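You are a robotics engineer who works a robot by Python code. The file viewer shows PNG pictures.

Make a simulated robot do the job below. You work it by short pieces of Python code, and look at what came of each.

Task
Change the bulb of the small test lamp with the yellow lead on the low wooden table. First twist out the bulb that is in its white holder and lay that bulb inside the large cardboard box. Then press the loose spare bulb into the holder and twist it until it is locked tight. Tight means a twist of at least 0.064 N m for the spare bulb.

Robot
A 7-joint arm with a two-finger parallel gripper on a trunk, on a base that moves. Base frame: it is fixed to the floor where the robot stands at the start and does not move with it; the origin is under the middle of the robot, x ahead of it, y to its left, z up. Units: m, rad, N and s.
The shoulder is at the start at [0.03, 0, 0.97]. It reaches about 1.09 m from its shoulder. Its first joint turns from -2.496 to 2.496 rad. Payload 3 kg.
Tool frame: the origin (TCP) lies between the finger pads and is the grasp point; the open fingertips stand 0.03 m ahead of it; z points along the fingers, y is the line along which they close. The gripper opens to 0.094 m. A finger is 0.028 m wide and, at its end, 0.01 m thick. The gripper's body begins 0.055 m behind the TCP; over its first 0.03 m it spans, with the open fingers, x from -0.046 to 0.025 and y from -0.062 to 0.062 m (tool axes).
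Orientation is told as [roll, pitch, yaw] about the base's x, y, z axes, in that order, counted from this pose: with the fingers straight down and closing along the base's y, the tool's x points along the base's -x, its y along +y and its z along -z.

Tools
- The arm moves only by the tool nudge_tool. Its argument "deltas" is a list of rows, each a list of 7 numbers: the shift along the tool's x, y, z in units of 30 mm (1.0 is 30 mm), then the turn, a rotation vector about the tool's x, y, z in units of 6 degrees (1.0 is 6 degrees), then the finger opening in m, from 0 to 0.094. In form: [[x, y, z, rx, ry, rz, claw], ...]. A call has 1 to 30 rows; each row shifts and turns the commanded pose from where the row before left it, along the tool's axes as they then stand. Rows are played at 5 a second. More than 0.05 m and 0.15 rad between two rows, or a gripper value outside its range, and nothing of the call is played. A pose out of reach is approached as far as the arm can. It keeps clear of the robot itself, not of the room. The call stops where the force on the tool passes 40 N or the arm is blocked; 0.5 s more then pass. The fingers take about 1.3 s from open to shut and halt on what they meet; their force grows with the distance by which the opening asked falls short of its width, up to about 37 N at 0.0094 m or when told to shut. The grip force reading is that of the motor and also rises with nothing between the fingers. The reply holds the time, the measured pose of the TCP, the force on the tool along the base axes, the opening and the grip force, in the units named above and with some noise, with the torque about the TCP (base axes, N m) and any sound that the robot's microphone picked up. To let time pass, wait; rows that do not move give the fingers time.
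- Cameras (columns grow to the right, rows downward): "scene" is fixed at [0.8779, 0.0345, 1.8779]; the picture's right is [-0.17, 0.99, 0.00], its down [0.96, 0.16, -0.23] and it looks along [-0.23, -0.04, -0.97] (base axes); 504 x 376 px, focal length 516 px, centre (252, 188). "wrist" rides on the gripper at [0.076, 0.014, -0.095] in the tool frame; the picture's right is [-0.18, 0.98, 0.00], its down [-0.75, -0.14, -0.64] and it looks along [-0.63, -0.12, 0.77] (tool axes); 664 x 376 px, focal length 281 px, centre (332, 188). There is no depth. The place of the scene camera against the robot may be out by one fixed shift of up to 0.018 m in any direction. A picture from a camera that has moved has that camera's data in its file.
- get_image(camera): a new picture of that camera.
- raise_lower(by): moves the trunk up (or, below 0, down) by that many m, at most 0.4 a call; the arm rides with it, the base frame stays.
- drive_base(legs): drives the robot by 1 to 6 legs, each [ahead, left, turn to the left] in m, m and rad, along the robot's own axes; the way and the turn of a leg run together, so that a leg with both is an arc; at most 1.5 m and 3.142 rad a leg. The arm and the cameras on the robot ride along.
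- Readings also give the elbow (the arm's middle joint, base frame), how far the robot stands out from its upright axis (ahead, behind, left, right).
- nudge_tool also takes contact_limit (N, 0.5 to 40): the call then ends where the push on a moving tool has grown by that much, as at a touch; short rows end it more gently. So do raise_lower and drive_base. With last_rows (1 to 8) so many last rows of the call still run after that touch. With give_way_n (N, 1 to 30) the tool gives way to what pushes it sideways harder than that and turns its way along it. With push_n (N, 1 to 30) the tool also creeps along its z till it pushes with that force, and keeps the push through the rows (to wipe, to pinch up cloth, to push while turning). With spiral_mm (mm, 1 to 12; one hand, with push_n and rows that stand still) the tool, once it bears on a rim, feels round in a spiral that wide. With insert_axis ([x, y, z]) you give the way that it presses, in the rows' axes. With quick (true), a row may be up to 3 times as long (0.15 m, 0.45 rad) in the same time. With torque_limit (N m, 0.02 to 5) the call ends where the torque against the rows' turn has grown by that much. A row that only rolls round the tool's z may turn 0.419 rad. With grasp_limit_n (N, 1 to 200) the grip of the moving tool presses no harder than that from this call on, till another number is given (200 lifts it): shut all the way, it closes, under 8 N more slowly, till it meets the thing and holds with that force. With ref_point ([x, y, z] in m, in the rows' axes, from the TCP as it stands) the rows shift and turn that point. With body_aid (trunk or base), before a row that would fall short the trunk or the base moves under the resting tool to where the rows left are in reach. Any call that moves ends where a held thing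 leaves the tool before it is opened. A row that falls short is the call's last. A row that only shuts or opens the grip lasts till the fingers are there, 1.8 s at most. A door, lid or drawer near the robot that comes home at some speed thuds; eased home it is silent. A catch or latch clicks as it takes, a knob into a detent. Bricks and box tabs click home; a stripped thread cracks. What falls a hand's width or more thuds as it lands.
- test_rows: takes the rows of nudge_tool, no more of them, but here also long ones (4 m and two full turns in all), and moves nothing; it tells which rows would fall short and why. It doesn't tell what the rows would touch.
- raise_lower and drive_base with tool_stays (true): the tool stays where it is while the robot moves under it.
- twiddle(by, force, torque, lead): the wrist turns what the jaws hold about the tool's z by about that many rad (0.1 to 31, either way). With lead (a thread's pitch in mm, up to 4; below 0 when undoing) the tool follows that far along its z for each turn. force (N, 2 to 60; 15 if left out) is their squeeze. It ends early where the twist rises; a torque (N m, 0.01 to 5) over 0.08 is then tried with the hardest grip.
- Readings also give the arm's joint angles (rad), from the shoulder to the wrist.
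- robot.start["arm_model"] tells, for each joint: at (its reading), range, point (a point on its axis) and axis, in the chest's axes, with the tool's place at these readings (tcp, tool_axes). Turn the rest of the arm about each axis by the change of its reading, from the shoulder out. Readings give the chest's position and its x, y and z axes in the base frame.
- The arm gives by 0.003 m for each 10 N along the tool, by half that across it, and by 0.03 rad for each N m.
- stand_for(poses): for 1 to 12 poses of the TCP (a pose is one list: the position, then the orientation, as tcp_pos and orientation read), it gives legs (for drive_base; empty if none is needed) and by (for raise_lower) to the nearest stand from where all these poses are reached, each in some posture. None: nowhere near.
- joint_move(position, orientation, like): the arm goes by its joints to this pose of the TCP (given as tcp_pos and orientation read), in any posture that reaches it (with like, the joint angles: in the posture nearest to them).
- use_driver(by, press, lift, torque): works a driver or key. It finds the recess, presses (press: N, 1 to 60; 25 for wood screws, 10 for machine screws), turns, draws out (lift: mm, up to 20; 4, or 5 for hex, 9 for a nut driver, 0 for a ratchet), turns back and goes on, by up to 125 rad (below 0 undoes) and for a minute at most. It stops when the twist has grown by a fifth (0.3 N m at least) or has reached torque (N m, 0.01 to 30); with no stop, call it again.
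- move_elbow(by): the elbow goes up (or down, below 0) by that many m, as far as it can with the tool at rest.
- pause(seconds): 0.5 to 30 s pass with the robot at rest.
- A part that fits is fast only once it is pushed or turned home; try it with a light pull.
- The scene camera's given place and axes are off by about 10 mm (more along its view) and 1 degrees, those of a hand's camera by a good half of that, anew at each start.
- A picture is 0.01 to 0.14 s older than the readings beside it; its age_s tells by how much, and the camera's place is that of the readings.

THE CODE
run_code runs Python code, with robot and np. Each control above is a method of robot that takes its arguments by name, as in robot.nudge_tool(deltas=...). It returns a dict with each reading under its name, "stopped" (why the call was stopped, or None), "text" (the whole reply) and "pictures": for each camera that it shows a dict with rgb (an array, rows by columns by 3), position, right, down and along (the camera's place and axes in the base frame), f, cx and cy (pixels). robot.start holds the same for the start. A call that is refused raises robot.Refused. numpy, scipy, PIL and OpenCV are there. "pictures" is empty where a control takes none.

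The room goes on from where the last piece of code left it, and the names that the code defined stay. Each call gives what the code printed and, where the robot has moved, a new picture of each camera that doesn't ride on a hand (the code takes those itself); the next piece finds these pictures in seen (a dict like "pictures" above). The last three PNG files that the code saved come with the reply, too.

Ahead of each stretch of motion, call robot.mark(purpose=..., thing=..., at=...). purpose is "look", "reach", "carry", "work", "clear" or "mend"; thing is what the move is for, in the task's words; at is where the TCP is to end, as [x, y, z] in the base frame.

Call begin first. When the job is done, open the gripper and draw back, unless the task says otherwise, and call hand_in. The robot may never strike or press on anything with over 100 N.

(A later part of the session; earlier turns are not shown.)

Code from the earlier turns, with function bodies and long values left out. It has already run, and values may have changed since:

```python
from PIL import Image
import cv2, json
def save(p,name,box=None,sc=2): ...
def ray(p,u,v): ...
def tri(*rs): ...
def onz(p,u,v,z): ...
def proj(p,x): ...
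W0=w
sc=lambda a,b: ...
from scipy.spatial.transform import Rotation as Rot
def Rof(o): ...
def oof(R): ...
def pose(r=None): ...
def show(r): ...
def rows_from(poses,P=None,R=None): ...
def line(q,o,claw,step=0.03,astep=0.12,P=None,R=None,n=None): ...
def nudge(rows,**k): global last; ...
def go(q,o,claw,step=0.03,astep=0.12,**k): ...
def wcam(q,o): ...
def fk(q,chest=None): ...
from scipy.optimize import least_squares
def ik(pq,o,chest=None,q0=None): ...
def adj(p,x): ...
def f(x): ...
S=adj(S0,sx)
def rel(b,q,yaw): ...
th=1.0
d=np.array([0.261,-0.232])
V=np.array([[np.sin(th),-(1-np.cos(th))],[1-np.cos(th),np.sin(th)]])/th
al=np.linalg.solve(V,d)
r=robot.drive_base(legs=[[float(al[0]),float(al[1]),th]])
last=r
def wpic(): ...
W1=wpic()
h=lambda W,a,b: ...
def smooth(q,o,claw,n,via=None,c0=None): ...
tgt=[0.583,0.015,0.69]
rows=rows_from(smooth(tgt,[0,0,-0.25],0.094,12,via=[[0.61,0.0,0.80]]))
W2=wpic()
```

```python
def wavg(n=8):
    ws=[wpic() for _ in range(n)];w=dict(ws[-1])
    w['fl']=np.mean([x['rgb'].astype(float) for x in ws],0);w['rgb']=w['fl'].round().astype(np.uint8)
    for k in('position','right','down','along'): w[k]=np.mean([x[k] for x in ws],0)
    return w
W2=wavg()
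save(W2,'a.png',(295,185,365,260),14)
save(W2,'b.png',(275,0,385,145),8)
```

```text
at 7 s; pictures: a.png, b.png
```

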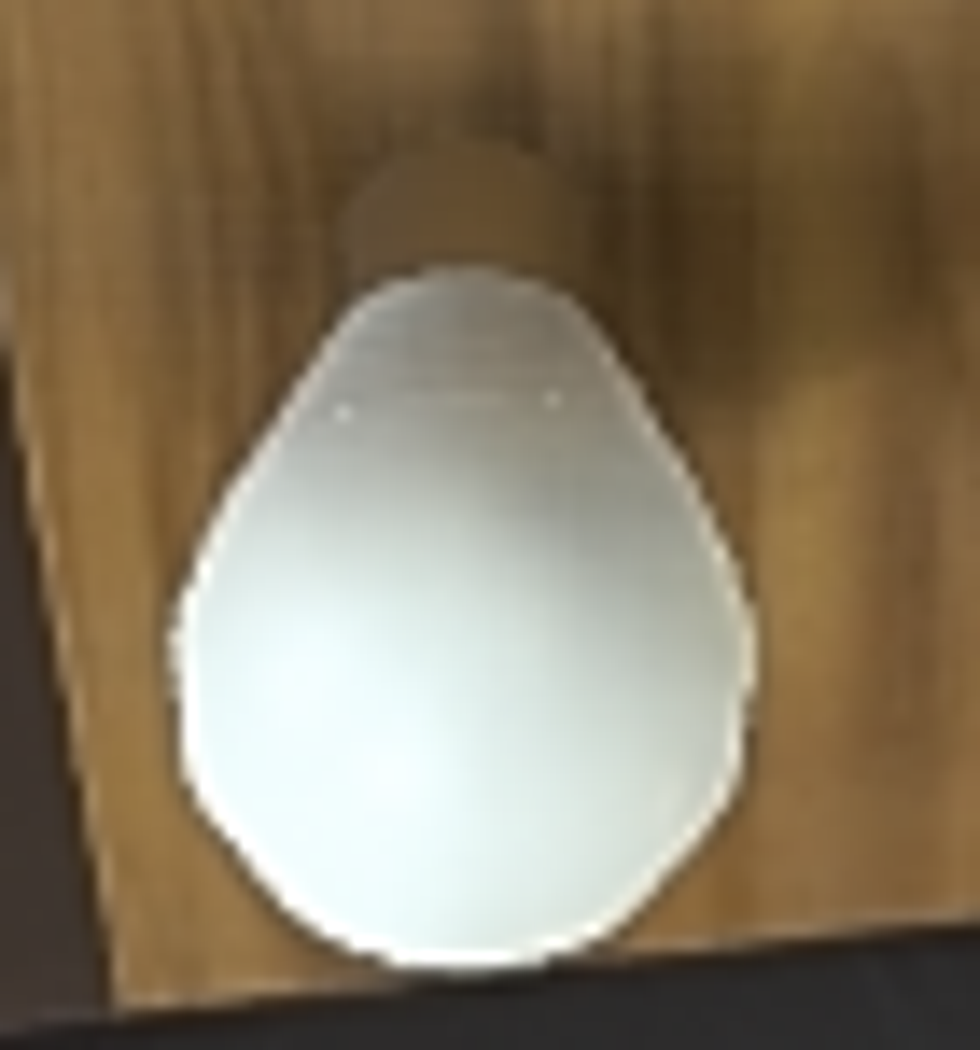

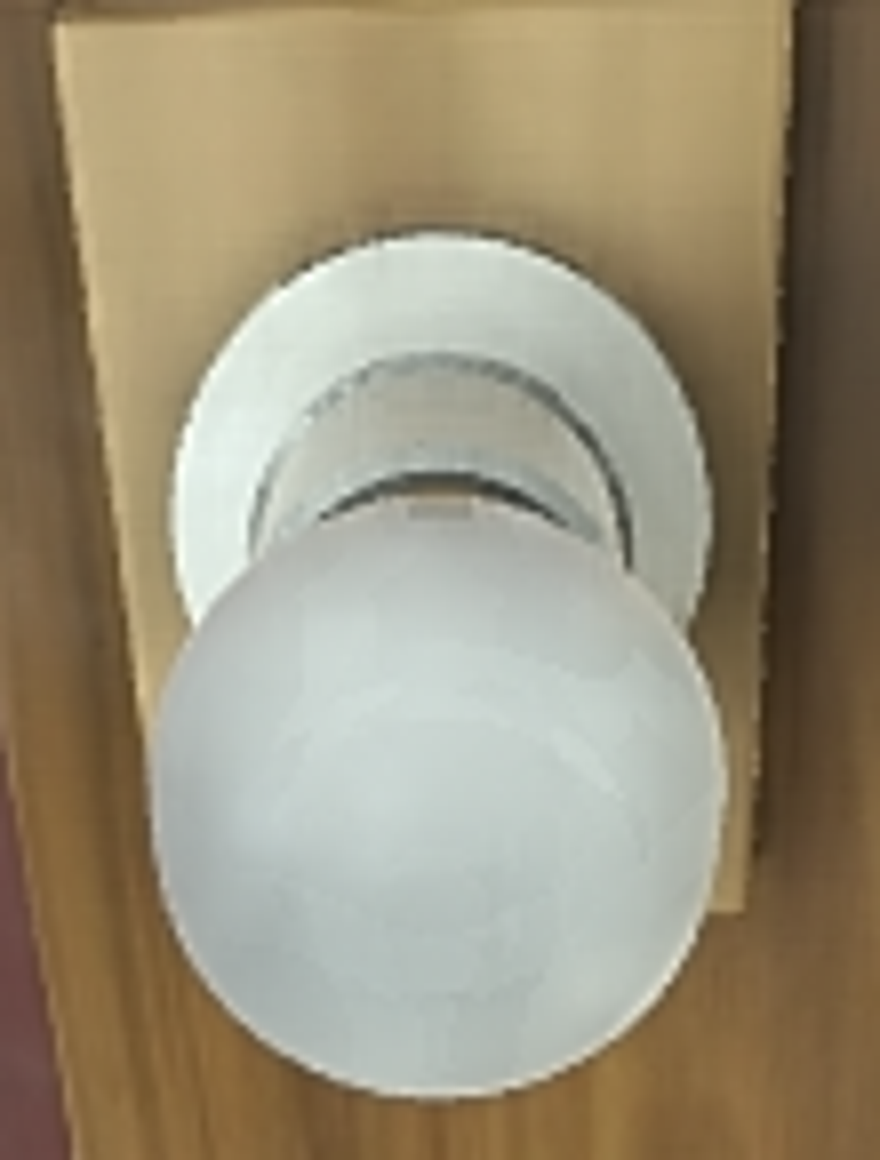

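```python
P,R=pose()
camT=R.T@(W2['position']-P); camR=R.T@np.c_[W2['right'],W2['down'],W2['along']];print(camT,camR)
for y in(-0.047,0.047):
    for x in (0.014,-0.014): print(x,y,proj(W2,P+R@[x,y,0.03]))
save(W2,'a.png',(140,125,270,285),7)
save(W2,'b.png',(410,90,540,250),7)
g2=(275+440/8,798/8)
print(tri(ray(W2,*g2),h(W0,1178,262)),tri(ray(W2,*g2),ray(S,*sc(507,262))))
s2=(295+465/14,185+680/14)
print(tri(ray(W2,*s2),h(W1,668,69)),tri(ray(W2,*s2),ray(S,215.2,267)))
print('board4',tri(ray(W2,275+742/8,912/8),h(W1,869,50)),tri(ray(W2,275+742/8,912/8),h(W0,1103,275)))
print('plug',tri(h(W2,784,456),h(W1,657,195)))
print('wire',tri(h(W2,835,394),h(W1,725,201)))
```

```text
[ 0.0775  0.0141 -0.0932] [[-0.1842 -0.7531 -0.6317]
 [ 0.983  -0.1401 -0.1194]
 [ 0.0014 -0.6429  0.7659]]
0.014 -0.047 [236.3431 142.6563]
-0.014 -0.047 [256.0492 184.8815]
0.014 0.047 [427.2033 110.3842]
-0.014 0.047 [425.6289 159.6564]
(array([0.5812, 0.014 , 0.6007]), [0.0002178785653572586, 0.00021787856535725826]) (array([0.5851, 0.0143, 0.5912]), [0.002058194545090229, 0.002058194545090205])
(array([ 0.7466, -0.0667,  0.5599]), [0.0007754933731842576, 0.0007754933731842686]) (array([ 0.7526, -0.0655,  0.5555]), [0.0029662657697744365, 0.0029662657697744114])
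board4 (array([0.6441, 0.0273, 0.5134]), [0.0001390934143274027, 0.0001390934143274422]) (array([0.6417, 0.0275, 0.519 ]), [0.000339558712121876, 0.0003395587121216642])
plug (array([ 0.821 , -0.0012,  0.5154]), [0.0001219493381355065, 0.00012194933813557085])
wire (array([0.7874, 0.0453, 0.5048]), [0.0008882198419428673, 0.0008882198419427974])
at 7 s; pictures: a.png, b.png
```

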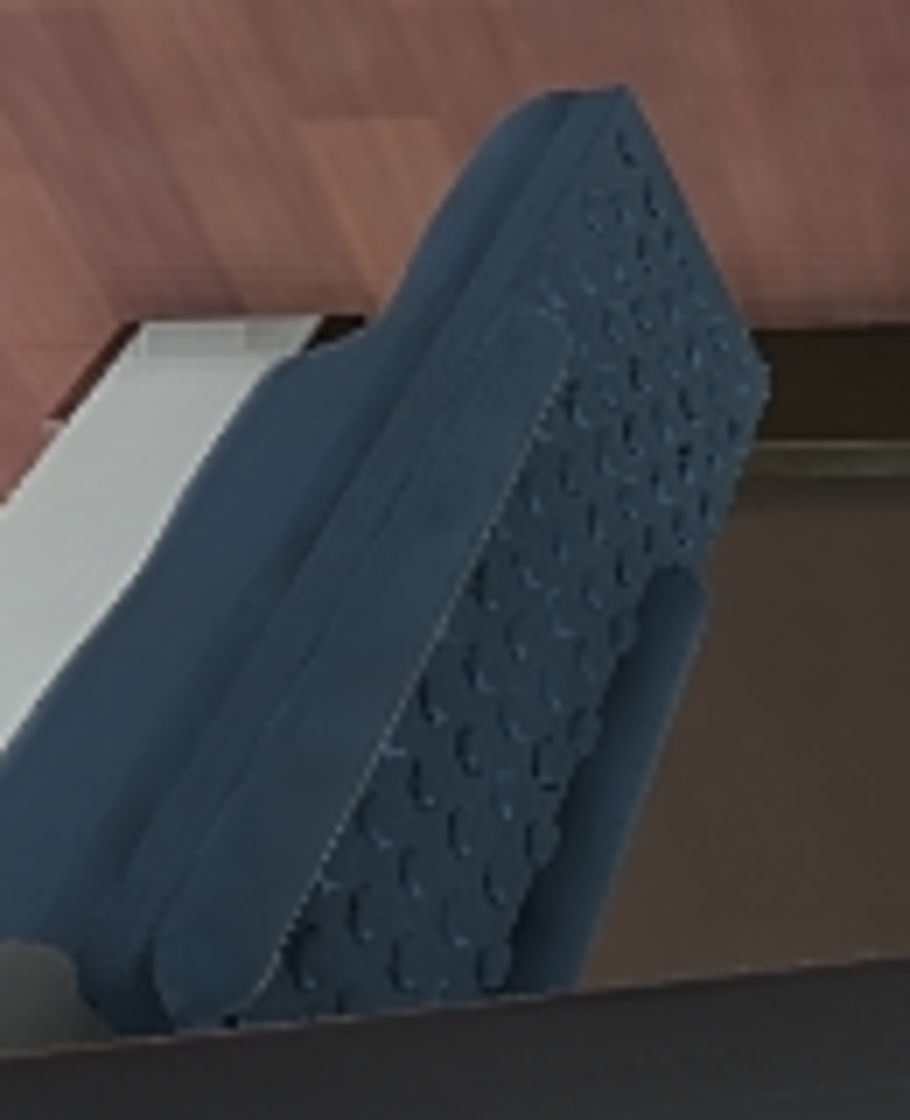

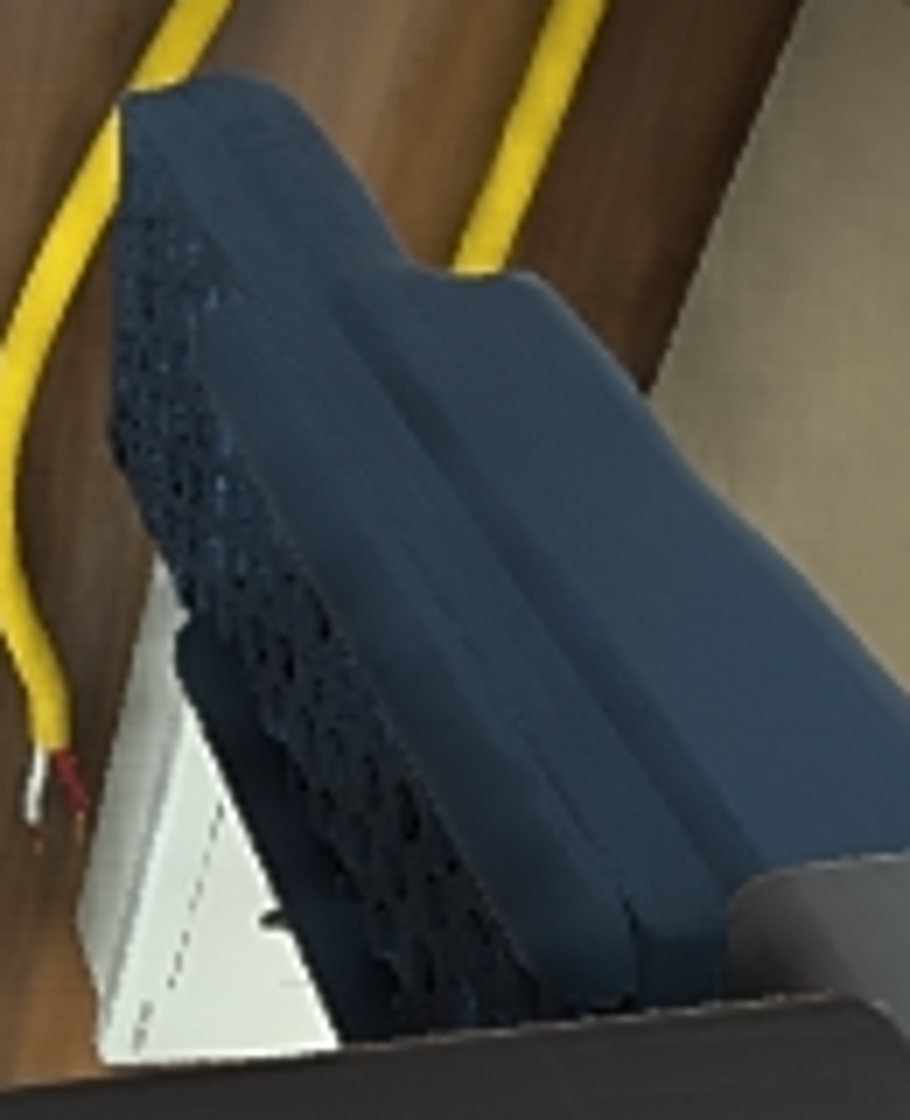

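```python
print([wpic()['position'] for _ in range(3)])
for W in (W0,W1,W2):
    if 'tcp' not in W: W['tcp']=pose(robot.start)
    P,R=W['tcp'];print(R.T@(W['position']-P),Rot.from_matrix(R.T@np.c_[W['right'],W['down'],W['along']]@camR.T).as_rotvec())
from scipy.ndimage import map_coordinates
def outline(W,c,r0,angs,dr=5):
    im=W.get('fl',W['rgb'].astype(float))[:,:,2];pts=[]
    for a in angs:
        rr=np.arange(r0-dr,r0+dr,0.1);u=c[0]+rr*np.cos(a);v=c[1]+rr*np.sin(a)
        g=map_coordinates(im,[v-0.5,u-0.5],order=3);d=-np.gradient(g);i=np.argmax(d)
        pts.append((u[i],v[i],d[i]))
    return np.array(pts)
def cone(W,pts):
    D=np.array([[(u-332)/W['f'],(v-188)/W['f'],1] for u,v in pts[:,:2]]);D/=np.linalg.norm(D,axis=1)[:,None]
    m=D.mean(0)
    def f(x):
        a=np.array([x[0],x[1],1]);a/=np.linalg.norm(a);return (np.arccos(D@a)-x[2])*W['f']
    s=least_squares(f,[m[0]/m[2],m[1]/m[2],0.1],loss='soft_l1',f_scale=0.3)
    return np.array([332+W['f']*s.x[0],188+W['f']*s.x[1]]),s.x[2],np.std(s.fun)
o2=outline(W2,g2,36.5,np.radians(np.arange(-25,206,5)));c2=cone(W2,o2);print('old',c2)
o1=outline(W1,(334,34.5),21,np.radians(np.arange(0,360,8)));c1=cone(W1,o1);print('spare W1',c1)
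o3=outline(W2,s2,20.5,np.radians(np.arange(-10,191,8)),3);c3=cone(W2,o3);print('spare W2',c3)
cT0=np.array([0.076,0.014,-0.095]);cR0=Rot.from_matrix(camR).as_matrix()
def camof(tcp,x):
    P,R=tcp;A=R@Rot.from_rotvec(x[3:6]).as_matrix()@cR0
    return dict(position=P+R@(cT0+x[:3]),right=A[:,0],down=A[:,1],along=A[:,2],f=281.3,cx=332,cy=188)
tips=[((1,-1),(229.3,137.3)),((-1,-1),(250.3,179.5)),((1,1),(427.3,103.7)),((-1,1),(425.9,154.5))]
obs={'globe':[(W2,c2[0]),(W0,(587,131))],'spare':[(W1,c1[0]),(W2,c3[0])],'b4':[(W0,(551.5,137.7)),(W1,(434.5,24.8)),(W2,(367.8,114))],'plug':[(W1,(328.5,97.4)),(W2,(392,228))],'wire':[(W1,(362.7,100.6)),(W2,(417.3,197))],'b1':[(W0,(554.2,73)),(W2,(282,3))]}
I=(np.zeros(3),np.eye(3))
def f(x):
    e=[]
    for (a,b),uv in tips: e+=list((proj(camof(I,x),[a*x[6],b*x[7],x[8]])-uv)/0.7)
    for k,ob in obs.items():
        X,_=tri(*[ray(camof(W['tcp'],x),*uv) for W,uv in ob])
        for W,uv in ob: e+=list((proj(camof(W['tcp'],x),X)-uv)/(3 if W is W0 else 1.2))
    return np.r_[e,x[:3]/0.003,x[3:6]/0.006,(x[6]-0.014)/0.001,(x[7]-0.048)/0.002,(x[8]-0.03)/0.0007]
cx=least_squares(f,[0,0,0,0,0,0,0.014,0.049,0.03],x_scale=0.001).x;print(cx,np.round(f(cx),1))
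for k,ob in obs.items(): print(k,tri(*[ray(camof(W['tcp'],cx),*uv) for W,uv in ob]))
X=tri(*[ray(camof(W['tcp'],cx),*uv) for W,uv in obs['globe']])[0]
print('r old',np.linalg.norm(X-camof(W2['tcp'],cx)['position'])*np.sin(c2[1]))
X=tri(*[ray(camof(W['tcp'],cx),*uv) for W,uv in obs['spare']])[0]
print('r spare',np.linalg.norm(X-camof(W2['tcp'],cx)['position'])*np.sin(c3[1]),np.linalg.norm(X-camof(W1['tcp'],cx)['position'])*np.sin(c1[1]))
```

```text
[array([0.5117, 0.0473, 0.7847]), array([0.5117, 0.0473, 0.7847]), array([0.5117, 0.0473, 0.7847])]
[ 0.076   0.0168 -0.0954] [-0.0024  0.0026 -0.0015]
[ 0.0754  0.0157 -0.0929] [-0.0009  0.0008  0.0017]
[ 0.0775  0.0141 -0.0932] [-0.  0. -0.]
old (array([329.5892, 100.8377]), np.float64(0.12287515428372472), np.float64(0.5643690655709416))
spare W1 (array([333.9686,  35.3992]), np.float64(0.0617309840681421), np.float64(0.1301754917475738))
spare W2 (array([328.1629, 233.0962]), np.float64(0.07222995113394327), np.float64(0.24588972846108853))
[-0.0012  0.0013  0.0013  0.0019 -0.0034 -0.003   0.014   0.0483  0.0299] [ 0.5 -0.3 -0.3  0.8  0.3  0.1 -0.3 -0.5 -0.  -0.3 -0.   0.1  0.   0.3
 -0.2 -0.1  0.2 -0.1 -0.5  0.1 -0.3  0.1  0.   0.  -0.  -0.   0.1  0.2
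 -0.3 -0.1  0.1 -0.1  0.   0.6 -0.4  0.4  0.4  0.3 -0.6 -0.5 -0.   0.1
 -0.1]
globe (array([0.5874, 0.0125, 0.5948]), [0.00027656556640198493, 0.0002765655664018776])
spare (array([ 0.7492, -0.0651,  0.5621]), [0.0003600459733183388, 0.000360045973318371])
b4 (array([0.6469, 0.0271, 0.5159]), [0.0009390089882379744, 0.0007318562988150571, 0.0003851128180918024])
plug (array([ 0.8224, -0.0002,  0.5189]), [7.838485897387693e-05, 7.83848589737816e-05])
wire (array([0.7885, 0.0459, 0.5088]), [0.00047754479459272473, 0.00047754479459270955])
b1 (array([ 0.5283, -0.0033,  0.5139]), [0.0004490265858928897, 0.00044902658589277125])
r old 0.02535350281964434
r spare 0.02474358762326664 0.024844175630035697
at 7 s; pictures: none, as the robot has not moved
```

```python
tgt=[0.586,0.0128,0.602]
robot.mark(purpose='reach',thing='bulb in the white holder of the test lamp',at=tgt)
nudge(rows_from(smooth(tgt,[0,0,-0.25],0.072,7)))
W3=wavg();save(W3,'w.png',None,2)
P,R=pose();print(R.T@(W3['position']-P))
CT=camof(I,cx)
g=proj(CT,[0,0,0.004]);print(g)
```

```text
{'stopped': None, 't': 8.7, 'tcp_pos': [0.5858, 0.0101, 0.6015], 'orientation': [-0.002, 0.002, -0.257], 'ft_force': [-0.6, 0.6, 0.0], 'ft_torque': [0.04, 0.0, 0.01], 'grip_width': 0.0717, 'grip_force': 0.1, 'joint angles': [0.131, 0.457, 0.351, 0.476, 0.62, -0.075, -0.183]}
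[ 0.0761  0.0161 -0.0943]
[329.266  177.0461]
at 9 s; pictures: scene, w.png
```

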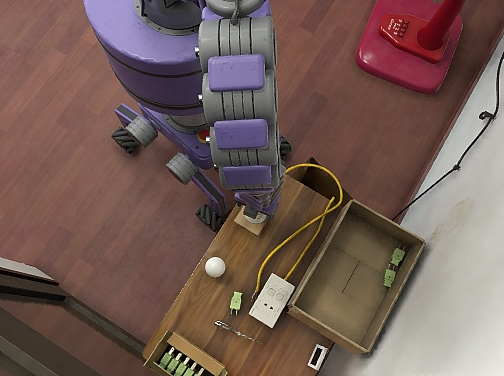

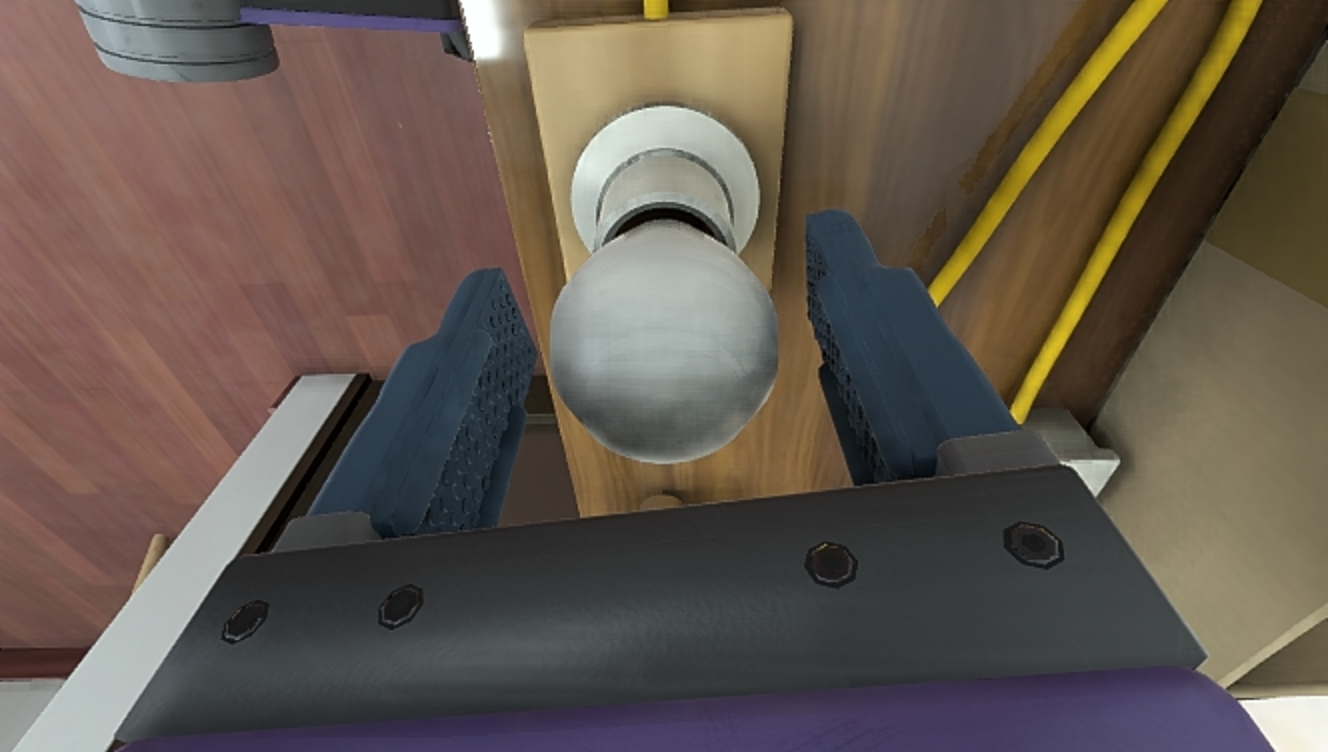

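```python
Ws=[W0,W1,W2,W3]
ax=lambda W:np.c_[W['right'],W['down'],W['along']]
cRn=Rot.from_matrix([W['tcp'][1].T@ax(W) for W in Ws]).mean().as_matrix()
print(np.mean([W['tcp'][1].T@(W['position']-W['tcp'][0]) for W in Ws],0))
cTn=np.mean([W['tcp'][1].T@(W['position']-W['tcp'][0]) for W in Ws],0)
def tcpc(W):
    R=Rot.from_matrix(ax(W)@cRn.T).as_matrix();return W['position']-R@cTn,R
for W in Ws: print(tcpc(W)[0],oof(tcpc(W)[1]),W['tcp'][0],oof(W['tcp'][1]))
def outline2(W,c,r0,angs,dr=5):
    F=W['fl'];im=(F[:,:,2]+2)/(F[:,:,0]+2);pts=[]
    for a in angs:
        rr=np.arange(r0-dr,r0+dr,0.1);u=c[0]+rr*np.cos(a);v=c[1]+rr*np.sin(a)
        g=map_coordinates(im,[v-0.5,u-0.5],order=3);d=-np.gradient(g);i=np.argmax(d)
        pts.append((u[i],v[i],d[i]))
    return np.array(pts)
o4=outline2(W3,(332,173),58,np.radians(np.arange(-20,201,4)));c4=cone(W3,o4);print(c4)
o,d=ray(CT,*c4[0]);print('globe in tool',o+d*0.0248/np.sin(c4[1]))
d3=outline(W3,(333,98),46,np.radians(np.arange(160,381,5)),4)
d2=outline(W2,(330.3,63.5),34,np.radians(np.arange(165,376,5)),3)
def circ(cam,pts,z):
    X=np.array([onz(cam,u,v,z) for u,v in pts[:,:2]])[:,:2]
    s=least_squares(lambda x:np.linalg.norm(X-x[:2],axis=1)-x[2],[*X.mean(0),0.03],loss='soft_l1',f_scale=0.0003);return s.x,np.std(s.fun)
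for z in (0.515,0.52,0.525): print(z,circ(camof(tcpc(W2),cx),d2,z),circ(camof(tcpc(W3),cx),d3,z))
print(tri(ray(camof(tcpc(W2),cx),*c2[0]),ray(camof(tcpc(W3),cx),*c4[0])))
def draw(W,pts,name,box,scl):
    im=np.array(Image.fromarray(W['rgb']).crop(box).resize(((box[2]-box[0])*scl,(box[3]-box[1])*scl),Image.BICUBIC))
    for u,v in pts: cv2.circle(im,(int((u-box[0])*scl),int((v-box[1])*scl)),2,(255,0,0),-1)
    Image.fromarray(im).save(name)
draw(W3,list(o4[:,:2])+list(d3[:,:2])+[proj(CT,[a*0.014,b*(0.036+0.0013),0.03]) for a in(1,-1) for b in (1,-1)],'a.png',(230,0,440,260),5)
```

```text
[ 0.0763  0.0157 -0.0939]
[ 0.4008 -0.3238  0.8636] [0.001  0.0006 0.0005] [ 0.4007 -0.3251  0.8623] [ 0.    -0.001 -0.001]
[ 0.7489 -0.0709  0.8616] [0.0025 0.0017 0.9893] [ 0.7483 -0.0715  0.8626] [0.003 0.002 0.991]
[0.5821 0.0134 0.691 ] [ 0.0006 -0.0031 -0.247 ] [0.5836 0.0148 0.6916] [ 0.002 -0.002 -0.247]
[0.5861 0.0106 0.6018] [-0.0011  0.0018 -0.2568] [0.5858 0.0101 0.6015] [-0.002  0.002 -0.257]
(array([331.8158, 174.454 ]), np.float64(0.2022990007327869), np.float64(1.2095739314221532))
globe in tool [0.001  0.0013 0.0043]
0.515 (array([0.5877, 0.01  , 0.0309]), np.float64(0.0001301639161009443)) (array([0.5885, 0.0109, 0.0314]), np.float64(0.00010281161364716856))
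0.52 (array([0.5863, 0.0107, 0.0303]), np.float64(0.00012774835825085236)) (array([0.5865, 0.0118, 0.0306]), np.float64(9.996426995305108e-05))
0.525 (array([0.585 , 0.0114, 0.0297]), np.float64(0.00012533281095705468)) (array([0.5846, 0.0127, 0.0297]), np.float64(9.711709488974599e-05))
(array([0.5849, 0.0119, 0.598 ]), [0.0004013817028724878, 0.0004013817028725073])
at 9 s; pictures: a.png
```

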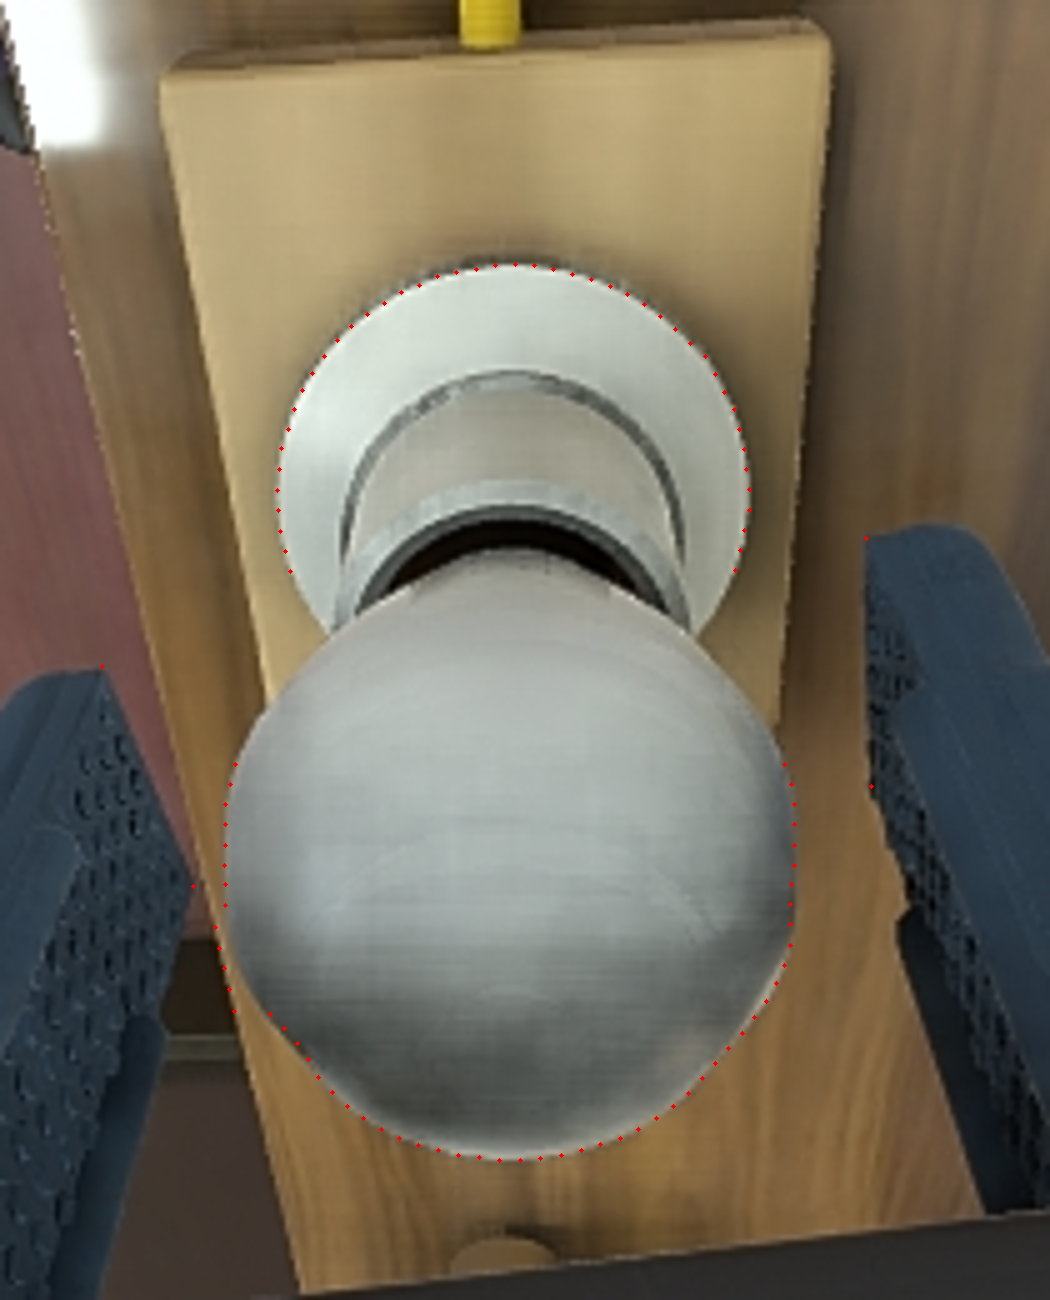

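```python
robot.mark(purpose='reach',thing='bulb in the white holder of the test lamp',at=[0.5856,0.012,0.6015])
r=nudge([[0.0006/0.03,0.0014/0.03,0,0,0,0,0.06],[0,0,0,0,0,0,0.0],[0,0,0,0,0,0,0.0],[0,0,0,0,0,0,0.0]],grasp_limit_n=14)
print(r['text'])
W4=wavg();save(W4,'w.png',None,2);print(tcpc(W4)[0],oof(tcpc(W4)[1]))
```

```text
{'stopped': None, 't': 11.9, 'tcp_pos': [0.5848, 0.0123, 0.6005], 'orientation': [0.002, -0.001, -0.256], 'ft_force': [-1.0, 1.0, -0.2], 'ft_torque': [-0.01, 0.03, -0.02], 'grip_width': 0.0486, 'grip_force': 10.8, 'joint angles': [0.12, 0.457, 0.361, 0.476, 0.607, -0.077, -0.182]}
t: 11.9
tcp_pos: [0.5848, 0.0123, 0.6005]
orientation: [0.002, -0.001, -0.256]
ft_force: [-1.0, 1.0, -0.2]
mean force: [0.07, -0.02, 1.26]
ft_torque: [-0.01, 0.03, -0.02]
grip_width: 0.0486
grip_force: 10.8
joint angles: [0.12, 0.457, 0.361, 0.476, 0.607, -0.077, -0.182]
elbow: [0.6223, -0.0074, 1.0603]
joints allow a turn about the tool's z of: [4.014, -5.76]
trunk travel left (down, up): [-0.061, 0.329]
robot x, y, heading: [0.2566, -0.2305, 0.994]
stands out: [0.464, 0.287, 0.271, 0.262]
chest position: [0.2584, -0.2276, 1.0544]
chest axes: [[0.5483, 0.8363, -0.0021], [-0.8363, 0.5483, 0.0007], [0.0017, 0.0013, 1.0]]
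[0.5845 0.0113 0.6016] [ 0.0006 -0.0002 -0.2544]
at 12 s; pictures: scene, w.png
```

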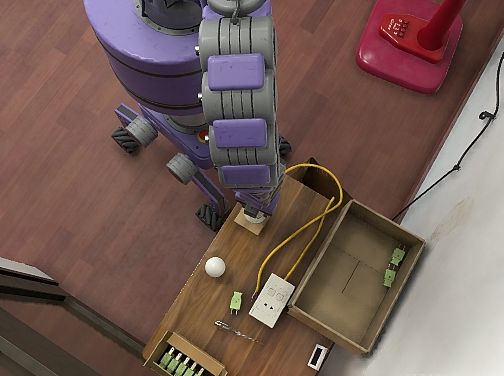

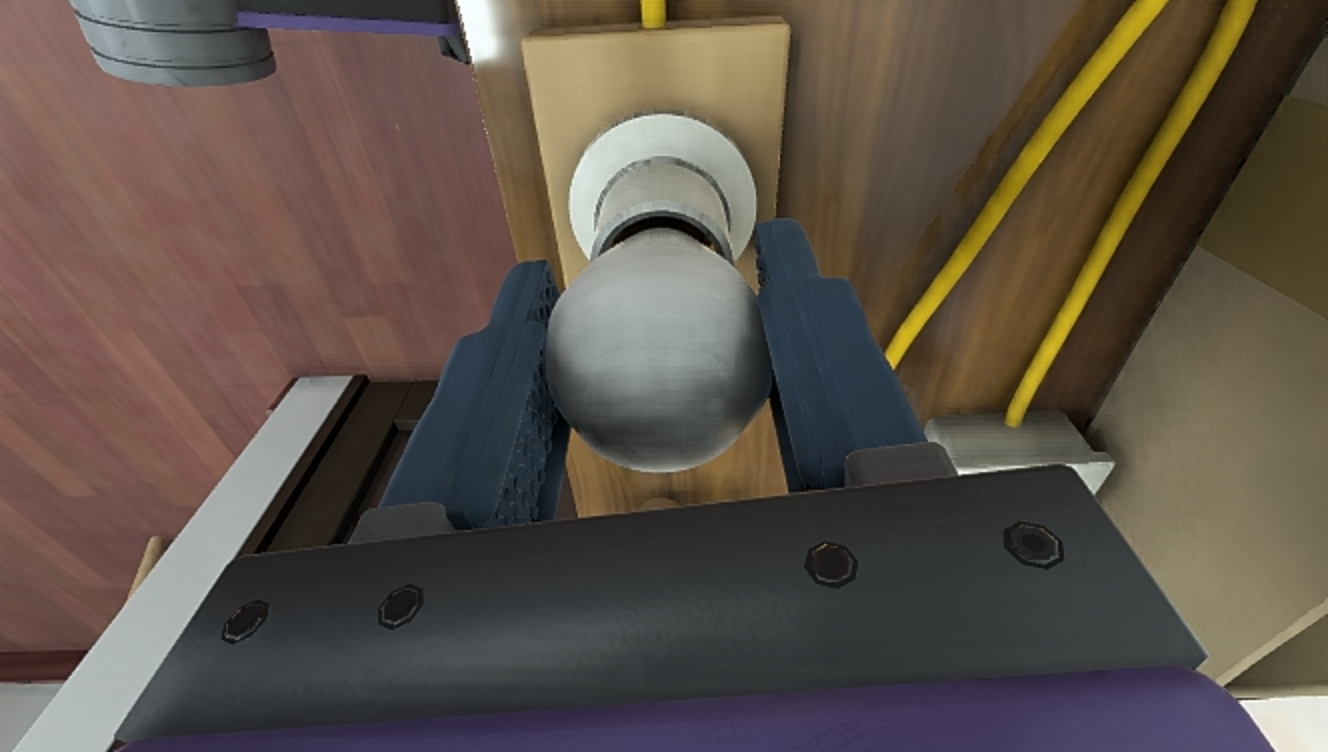

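```python
robot.mark(purpose='work',thing='twist the old bulb out of the white holder',at=[0.585,0.012,0.602])
U=np.radians(6)
r=nudge([[0,0,0,0,0,-0.1/U,0.0]]*3,torque_limit=0.4)
print(r['text'])
W5=wavg();save(W5,'w.png',None,2);print(tcpc(W5)[0],oof(tcpc(W5)[1]))
cw=lambda W:camof(tcpc(W),cx)
bc=[onz(cw(W3),230+160/5,80/5,0.515),onz(cw(W3),230+831/5,42/5,0.515)]
print(bc)
draw(W5,[proj(cw(W5),b) for b in bc],'w.png',(0,0,664,376),2)
```

```text
{'stopped': None, 't': 12.8, 'tcp_pos': [0.5853, 0.0127, 0.6013], 'orientation': [-0.004, 0.005, 0.044], 'ft_force': [-0.6, 1.1, 0.4], 'ft_torque': [0.0, 0.03, -0.02], 'grip_width': 0.0487, 'grip_force': 11.4, 'joint angles': [0.183, 0.459, 0.272, 0.48, 0.513, -0.07, -0.278]}
t: 12.8
tcp_pos: [0.5853, 0.0127, 0.6013]
orientation: [-0.004, 0.005, 0.044]
ft_force: [-0.6, 1.1, 0.4]
ft_torque: [0.0, 0.03, -0.02]
grip_width: 0.0487
grip_force: 11.4
joint angles: [0.183, 0.459, 0.272, 0.48, 0.513, -0.07, -0.278]
elbow: [0.6273, 0.006, 1.0603]
joints allow a turn about the tool's z of: [4.363, -5.411]
trunk travel left (down, up): [-0.061, 0.329]
robot x, y, heading: [0.2566, -0.2305, 0.994]
stands out: [0.477, 0.287, 0.271, 0.255]
chest position: [0.2586, -0.2274, 1.0544]
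chest axes: [[0.5482, 0.8364, -0.0024], [-0.8364, 0.5482, 0.0007], [0.0019, 0.0016, 1.0]]
[0.5862 0.0126 0.6011] [-0.0052  0.0032  0.0468]
[array([ 0.526 , -0.0032,  0.515 ]), array([0.5541, 0.0652, 0.515 ])]
at 13 s; pictures: scene, w.png
```

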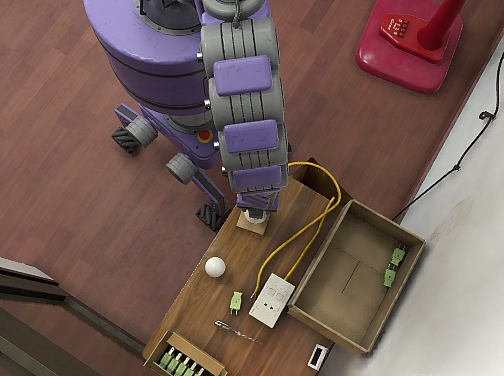

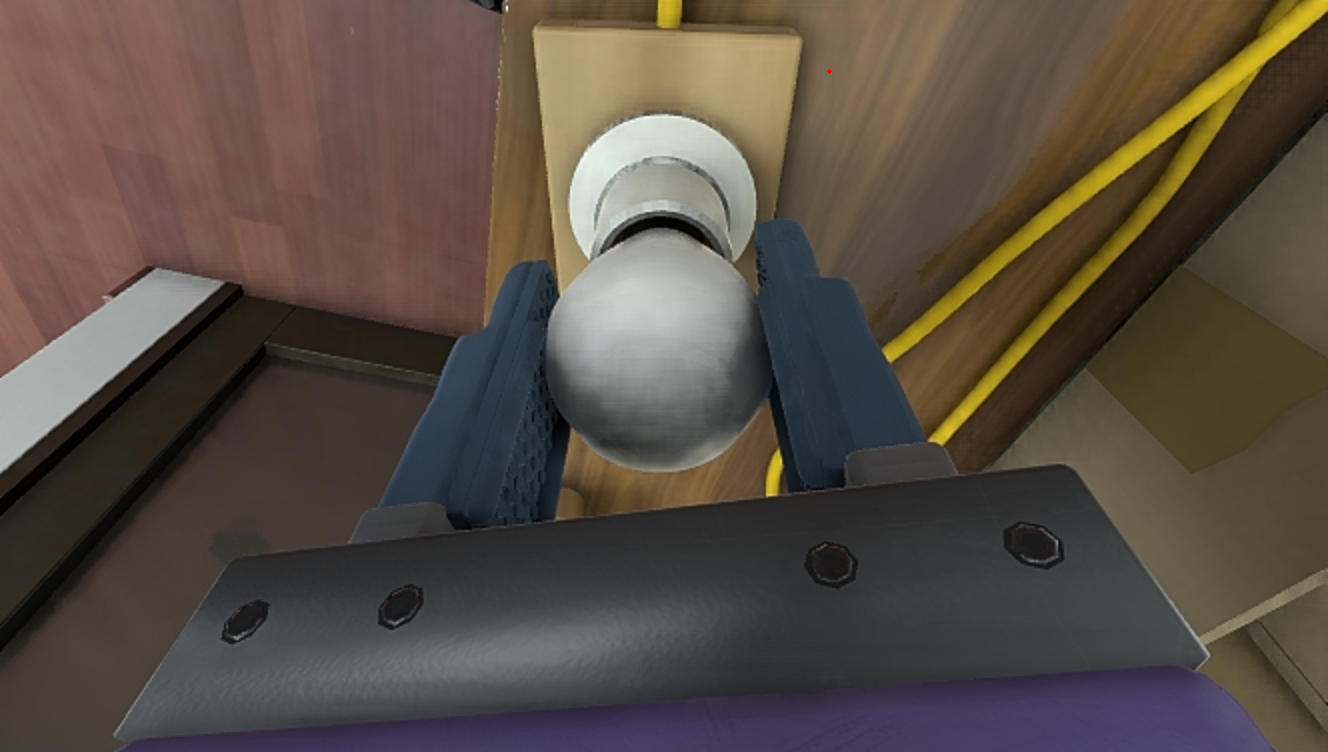

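```python
def bang(a,b): d=b-a;return np.degrees(np.arctan2(d[1],d[0]))
b0=bang(*bc);print('board before',b0,'now',bang(onz(cw(W5),266.5,14,0.515),onz(cw(W5),401.5,18.5,0.515)))
robot.mark(purpose='work',thing='press the old bulb down and twist it out of the white holder',at=[0.585,0.012,0.601])
r=nudge([[0,0,0,0,0,0,0.0]]*4+[[0,0,0,0,0,-0.05/U,0.0]]*3,push_n=12,grasp_limit_n=22)
print(r['text'])
W6=wavg();print(tcpc(W6)[0],oof(tcpc(W6)[1]))
bc5=[onz(cw(W5),266.5,14,0.515),onz(cw(W5),401.5,18.5,0.515)]
draw(W6,[proj(cw(W6),b) for b in bc5],'w.png',(0,0,664,376),2)
```

```text
board before 67.66029012344067 now 80.66911852748434
{'stopped': None, 't': 14.6, 'tcp_pos': [0.5852, 0.0128, 0.6012], 'orientation': [-0.007, 0.001, 0.191], 'ft_force': [1.4, -1.6, 13.9], 'ft_torque': [0.01, 0.0, -0.09], 'grip_width': 0.0481, 'grip_force': 21.0, 'joint angles': [0.208, 0.461, 0.237, 0.482, 0.457, -0.07, -0.325]}
t: 14.6
tcp_pos: [0.5852, 0.0128, 0.6012]
orientation: [-0.007, 0.001, 0.191]
ft_force: [1.4, -1.6, 13.9]
ft_torque: [0.01, 0.0, -0.09]
grip_width: 0.0481
grip_force: 21.0
joint angles: [0.208, 0.461, 0.237, 0.482, 0.457, -0.07, -0.325]
elbow: [0.6241, 0.011, 1.0553]
joints allow a turn about the tool's z of: [4.538, -5.236]
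trunk travel left (down, up): [-0.061, 0.329]
robot x, y, heading: [0.2566, -0.2305, 0.994]
stands out: [0.48, 0.287, 0.271, 0.251]
chest position: [0.2584, -0.2274, 1.0538]
chest axes: [[0.5482, 0.8363, -0.0014], [-0.8363, 0.5482, 0.0006], [0.0013, 0.0009, 1.0]]
[0.5856 0.0118 0.6019] [-0.005   0.0019  0.1941]
at 15 s; pictures: scene, w.png
```

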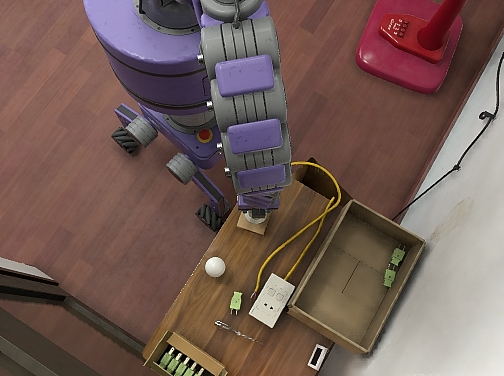

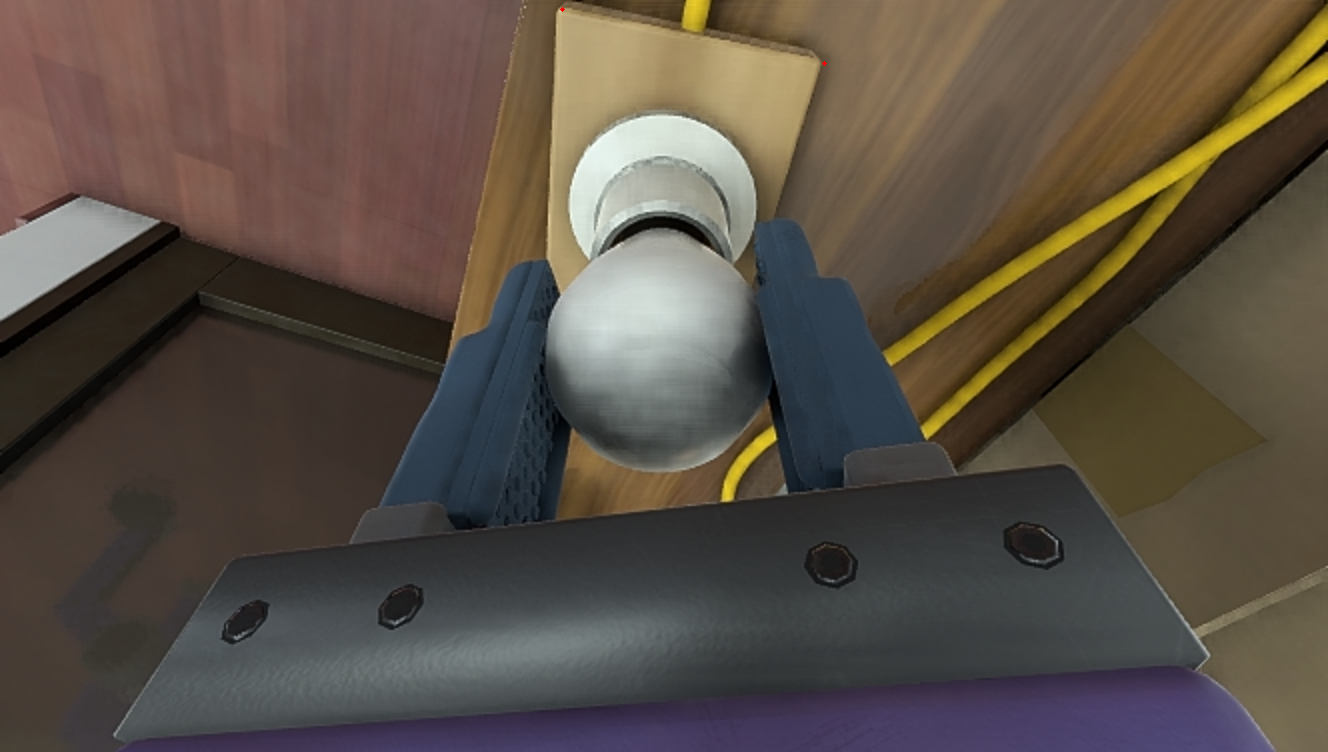

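```python
def rect(W,z=0.515,c=(0.5855,0.012),half=0.09,n=600):
    cam=cw(W);g=np.linspace(-half,half,n);X,Y=np.meshgrid(c[0]+g,c[1]+g,indexing='ij')
    D=np.stack([X,Y,np.full_like(X,z)],-1)-cam['position'];Z=D@cam['along']
    u=332+281.3*(D@cam['right'])/Z-0.5;v=188+281.3*(D@cam['down'])/Z-0.5
    return cv2.remap(W['rgb'],u.astype(np.float32),v.astype(np.float32),cv2.INTER_CUBIC)
def disk(W,c=(331.5,102),r0=46):
    pts=outline(W,c,r0,np.radians(np.arange(170,371,5)),5)
    def f(x):
        X=np.array([onz(CT,u,v,x[2]) for u,v in pts[:,:2]]);return np.linalg.norm(X[:,:2]-x[:2],axis=1)-0.030
    s=least_squares(f,[0,0,0.08],loss='soft_l1',f_scale=0.0002);return s.x*1000,np.std(s.fun)*1000
r=nudge([[0,0,0,0,0,-0.1/U,0.0]]*5,push_n=12,torque_limit=0.12)
print(r['text'])
W7=wavg();print(tcpc(W7)[0],oof(tcpc(W7)[1]))
for W in (W4,W5,W6,W7): print(disk(W))
draw(W7,[proj(cw(W7),b) for b in bc5],'w.png',(0,0,664,376),2)
save(np.hstack([rect(W3),rect(W6),rect(W7)]),'a.png',None,0.8)
```

```text
{'stopped': None, 't': 15.9, 'tcp_pos': [0.5854, 0.0123, 0.6015], 'orientation': [-0.005, 0.0, 0.688], 'ft_force': [4.1, -4.3, 10.2], 'ft_torque': [0.01, -0.02, 0.0], 'grip_width': 0.0481, 'grip_force': 21.3, 'joint angles': [0.29, 0.461, 0.124, 0.487, 0.26, -0.07, -0.487]}
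t: 15.9
tcp_pos: [0.5854, 0.0123, 0.6015]
orientation: [-0.005, 0.0, 0.688]
ft_force: [4.1, -4.3, 10.2]
ft_torque: [0.01, -0.02, 0.0]
grip_width: 0.0481
grip_force: 21.3
joint angles: [0.29, 0.461, 0.124, 0.487, 0.26, -0.07, -0.487]
elbow: [0.6229, 0.0222, 1.0561]
joints allow a turn about the tool's z of: [4.887, -4.887]
trunk travel left (down, up): [-0.061, 0.329]
robot x, y, heading: [0.2567, -0.2305, 0.994]
stands out: [0.488, 0.287, 0.271, 0.245]
chest position: [0.2588, -0.2275, 1.0537]
chest axes: [[0.5483, 0.8363, -0.0016], [-0.8363, 0.5483, 0.0009], [0.0016, 0.0008, 1.0]]
[0.5865 0.0126 0.6011] [-0.0077  0.0005  0.6879]
(array([-0.7178,  0.4942, 77.9573]), np.float64(0.11036064637857561))
(array([-0.7756,  0.4304, 78.0435]), np.float64(0.11333782675278674))
(array([-0.827 ,  0.4432, 77.942 ]), np.float64(0.1170531720678022))
(array([-0.7265,  0.4207, 78.1252]), np.float64(0.23175090810088697))
at 16 s; pictures: scene, w.png, a.png
```

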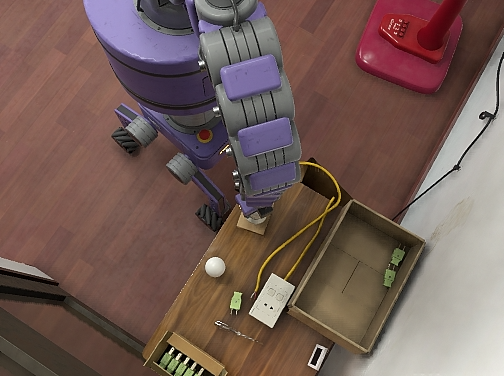

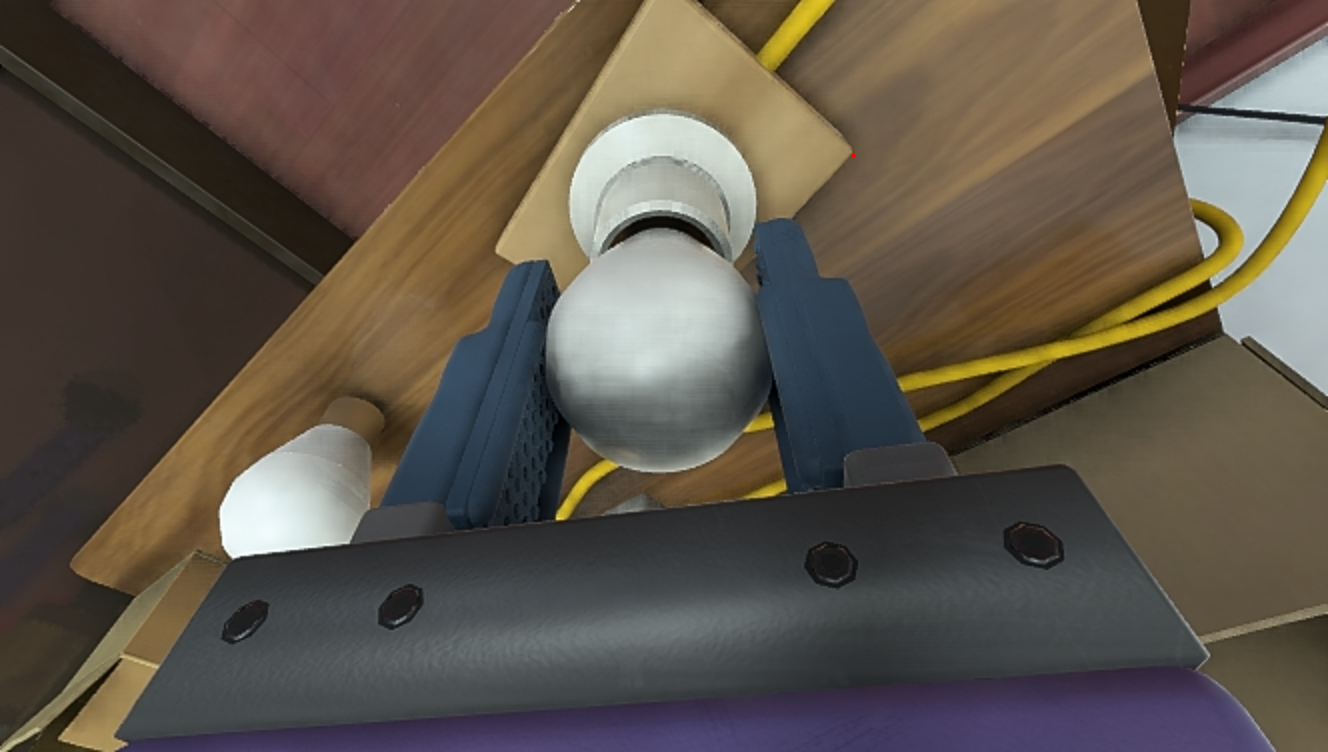

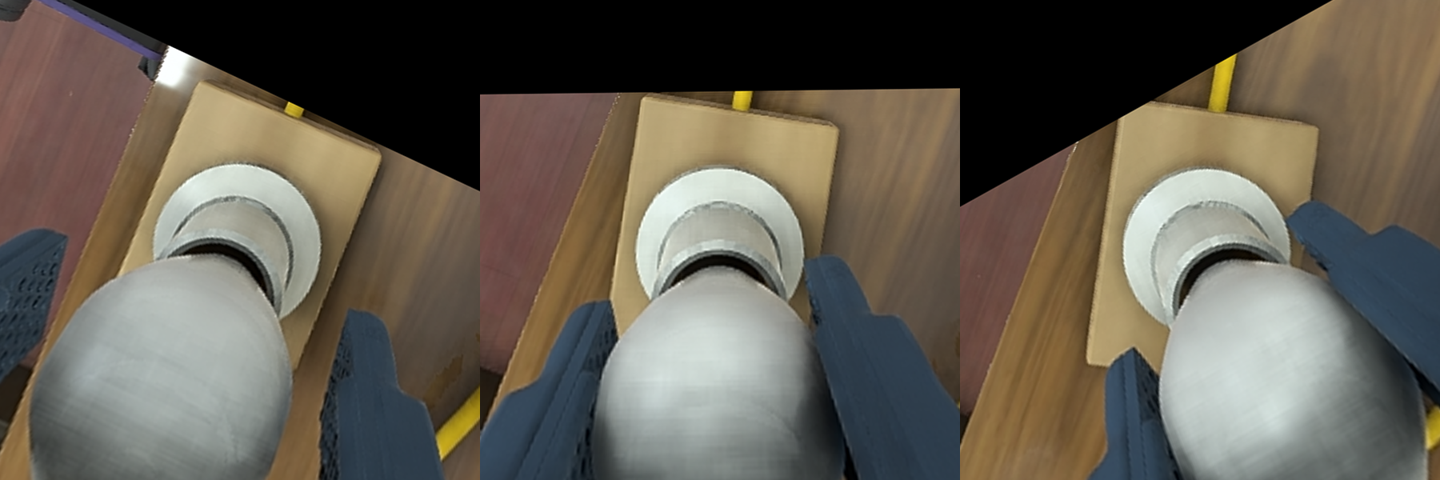

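```python
def relief(F,k=0.00013):
    P,R=pose();d=R.T@np.array([F[0],F[1],0])*k/0.03;return float(d[0]),float(d[1])
log=[]
def twist(ang,n,push,tl=0.15,F=None,**k):
    F=F if F is not None else last['ft_force']
    a,b=relief(F) if np.hypot(F[0],F[1])>2 else (0,0)
    rows=[[a if i==0 else 0,b if i==0 else 0,0,0,0,ang/n/U,0.0] for i in range(n)]
    r=nudge(rows,push_n=push,torque_limit=tl,**k)
    ex={k:v for k,v in r.items() if k not in robot.start and k!='pictures'};print(ex)
    W=wavg(6);log.append(W);print(tcpc(W)[0],oof(tcpc(W)[1]),disk(W));return W
W8=twist(-0.9,6,6)
draw(W8,[proj(cw(W8),b) for b in bc5],'w.png',(0,0,664,376),2)
save(np.hstack([rect(W7),rect(W8)]),'a.png',None,0.8)
```

```text
{'stopped': None, 't': 17.5, 'tcp_pos': [0.587, 0.0118, 0.6013], 'orientation': [-0.006, 0.003, 1.592], 'ft_force': [1.7, 1.4, 7.3], 'ft_torque': [0.05, -0.1, -0.01], 'grip_width': 0.0485, 'grip_force': 21.0, 'joint angles': [0.435, 0.461, -0.075, 0.49, -0.108, -0.07, -0.782]}
{"joints allow a turn about the tool's z of": [5.934, -3.84]}
[0.587  0.0137 0.6021] [-0.0048  0.0023  1.5912] (array([-0.9861,  0.4081, 78.9573]), np.float64(0.1582990497433957))
at 18 s; pictures: scene, w.png, a.png
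```

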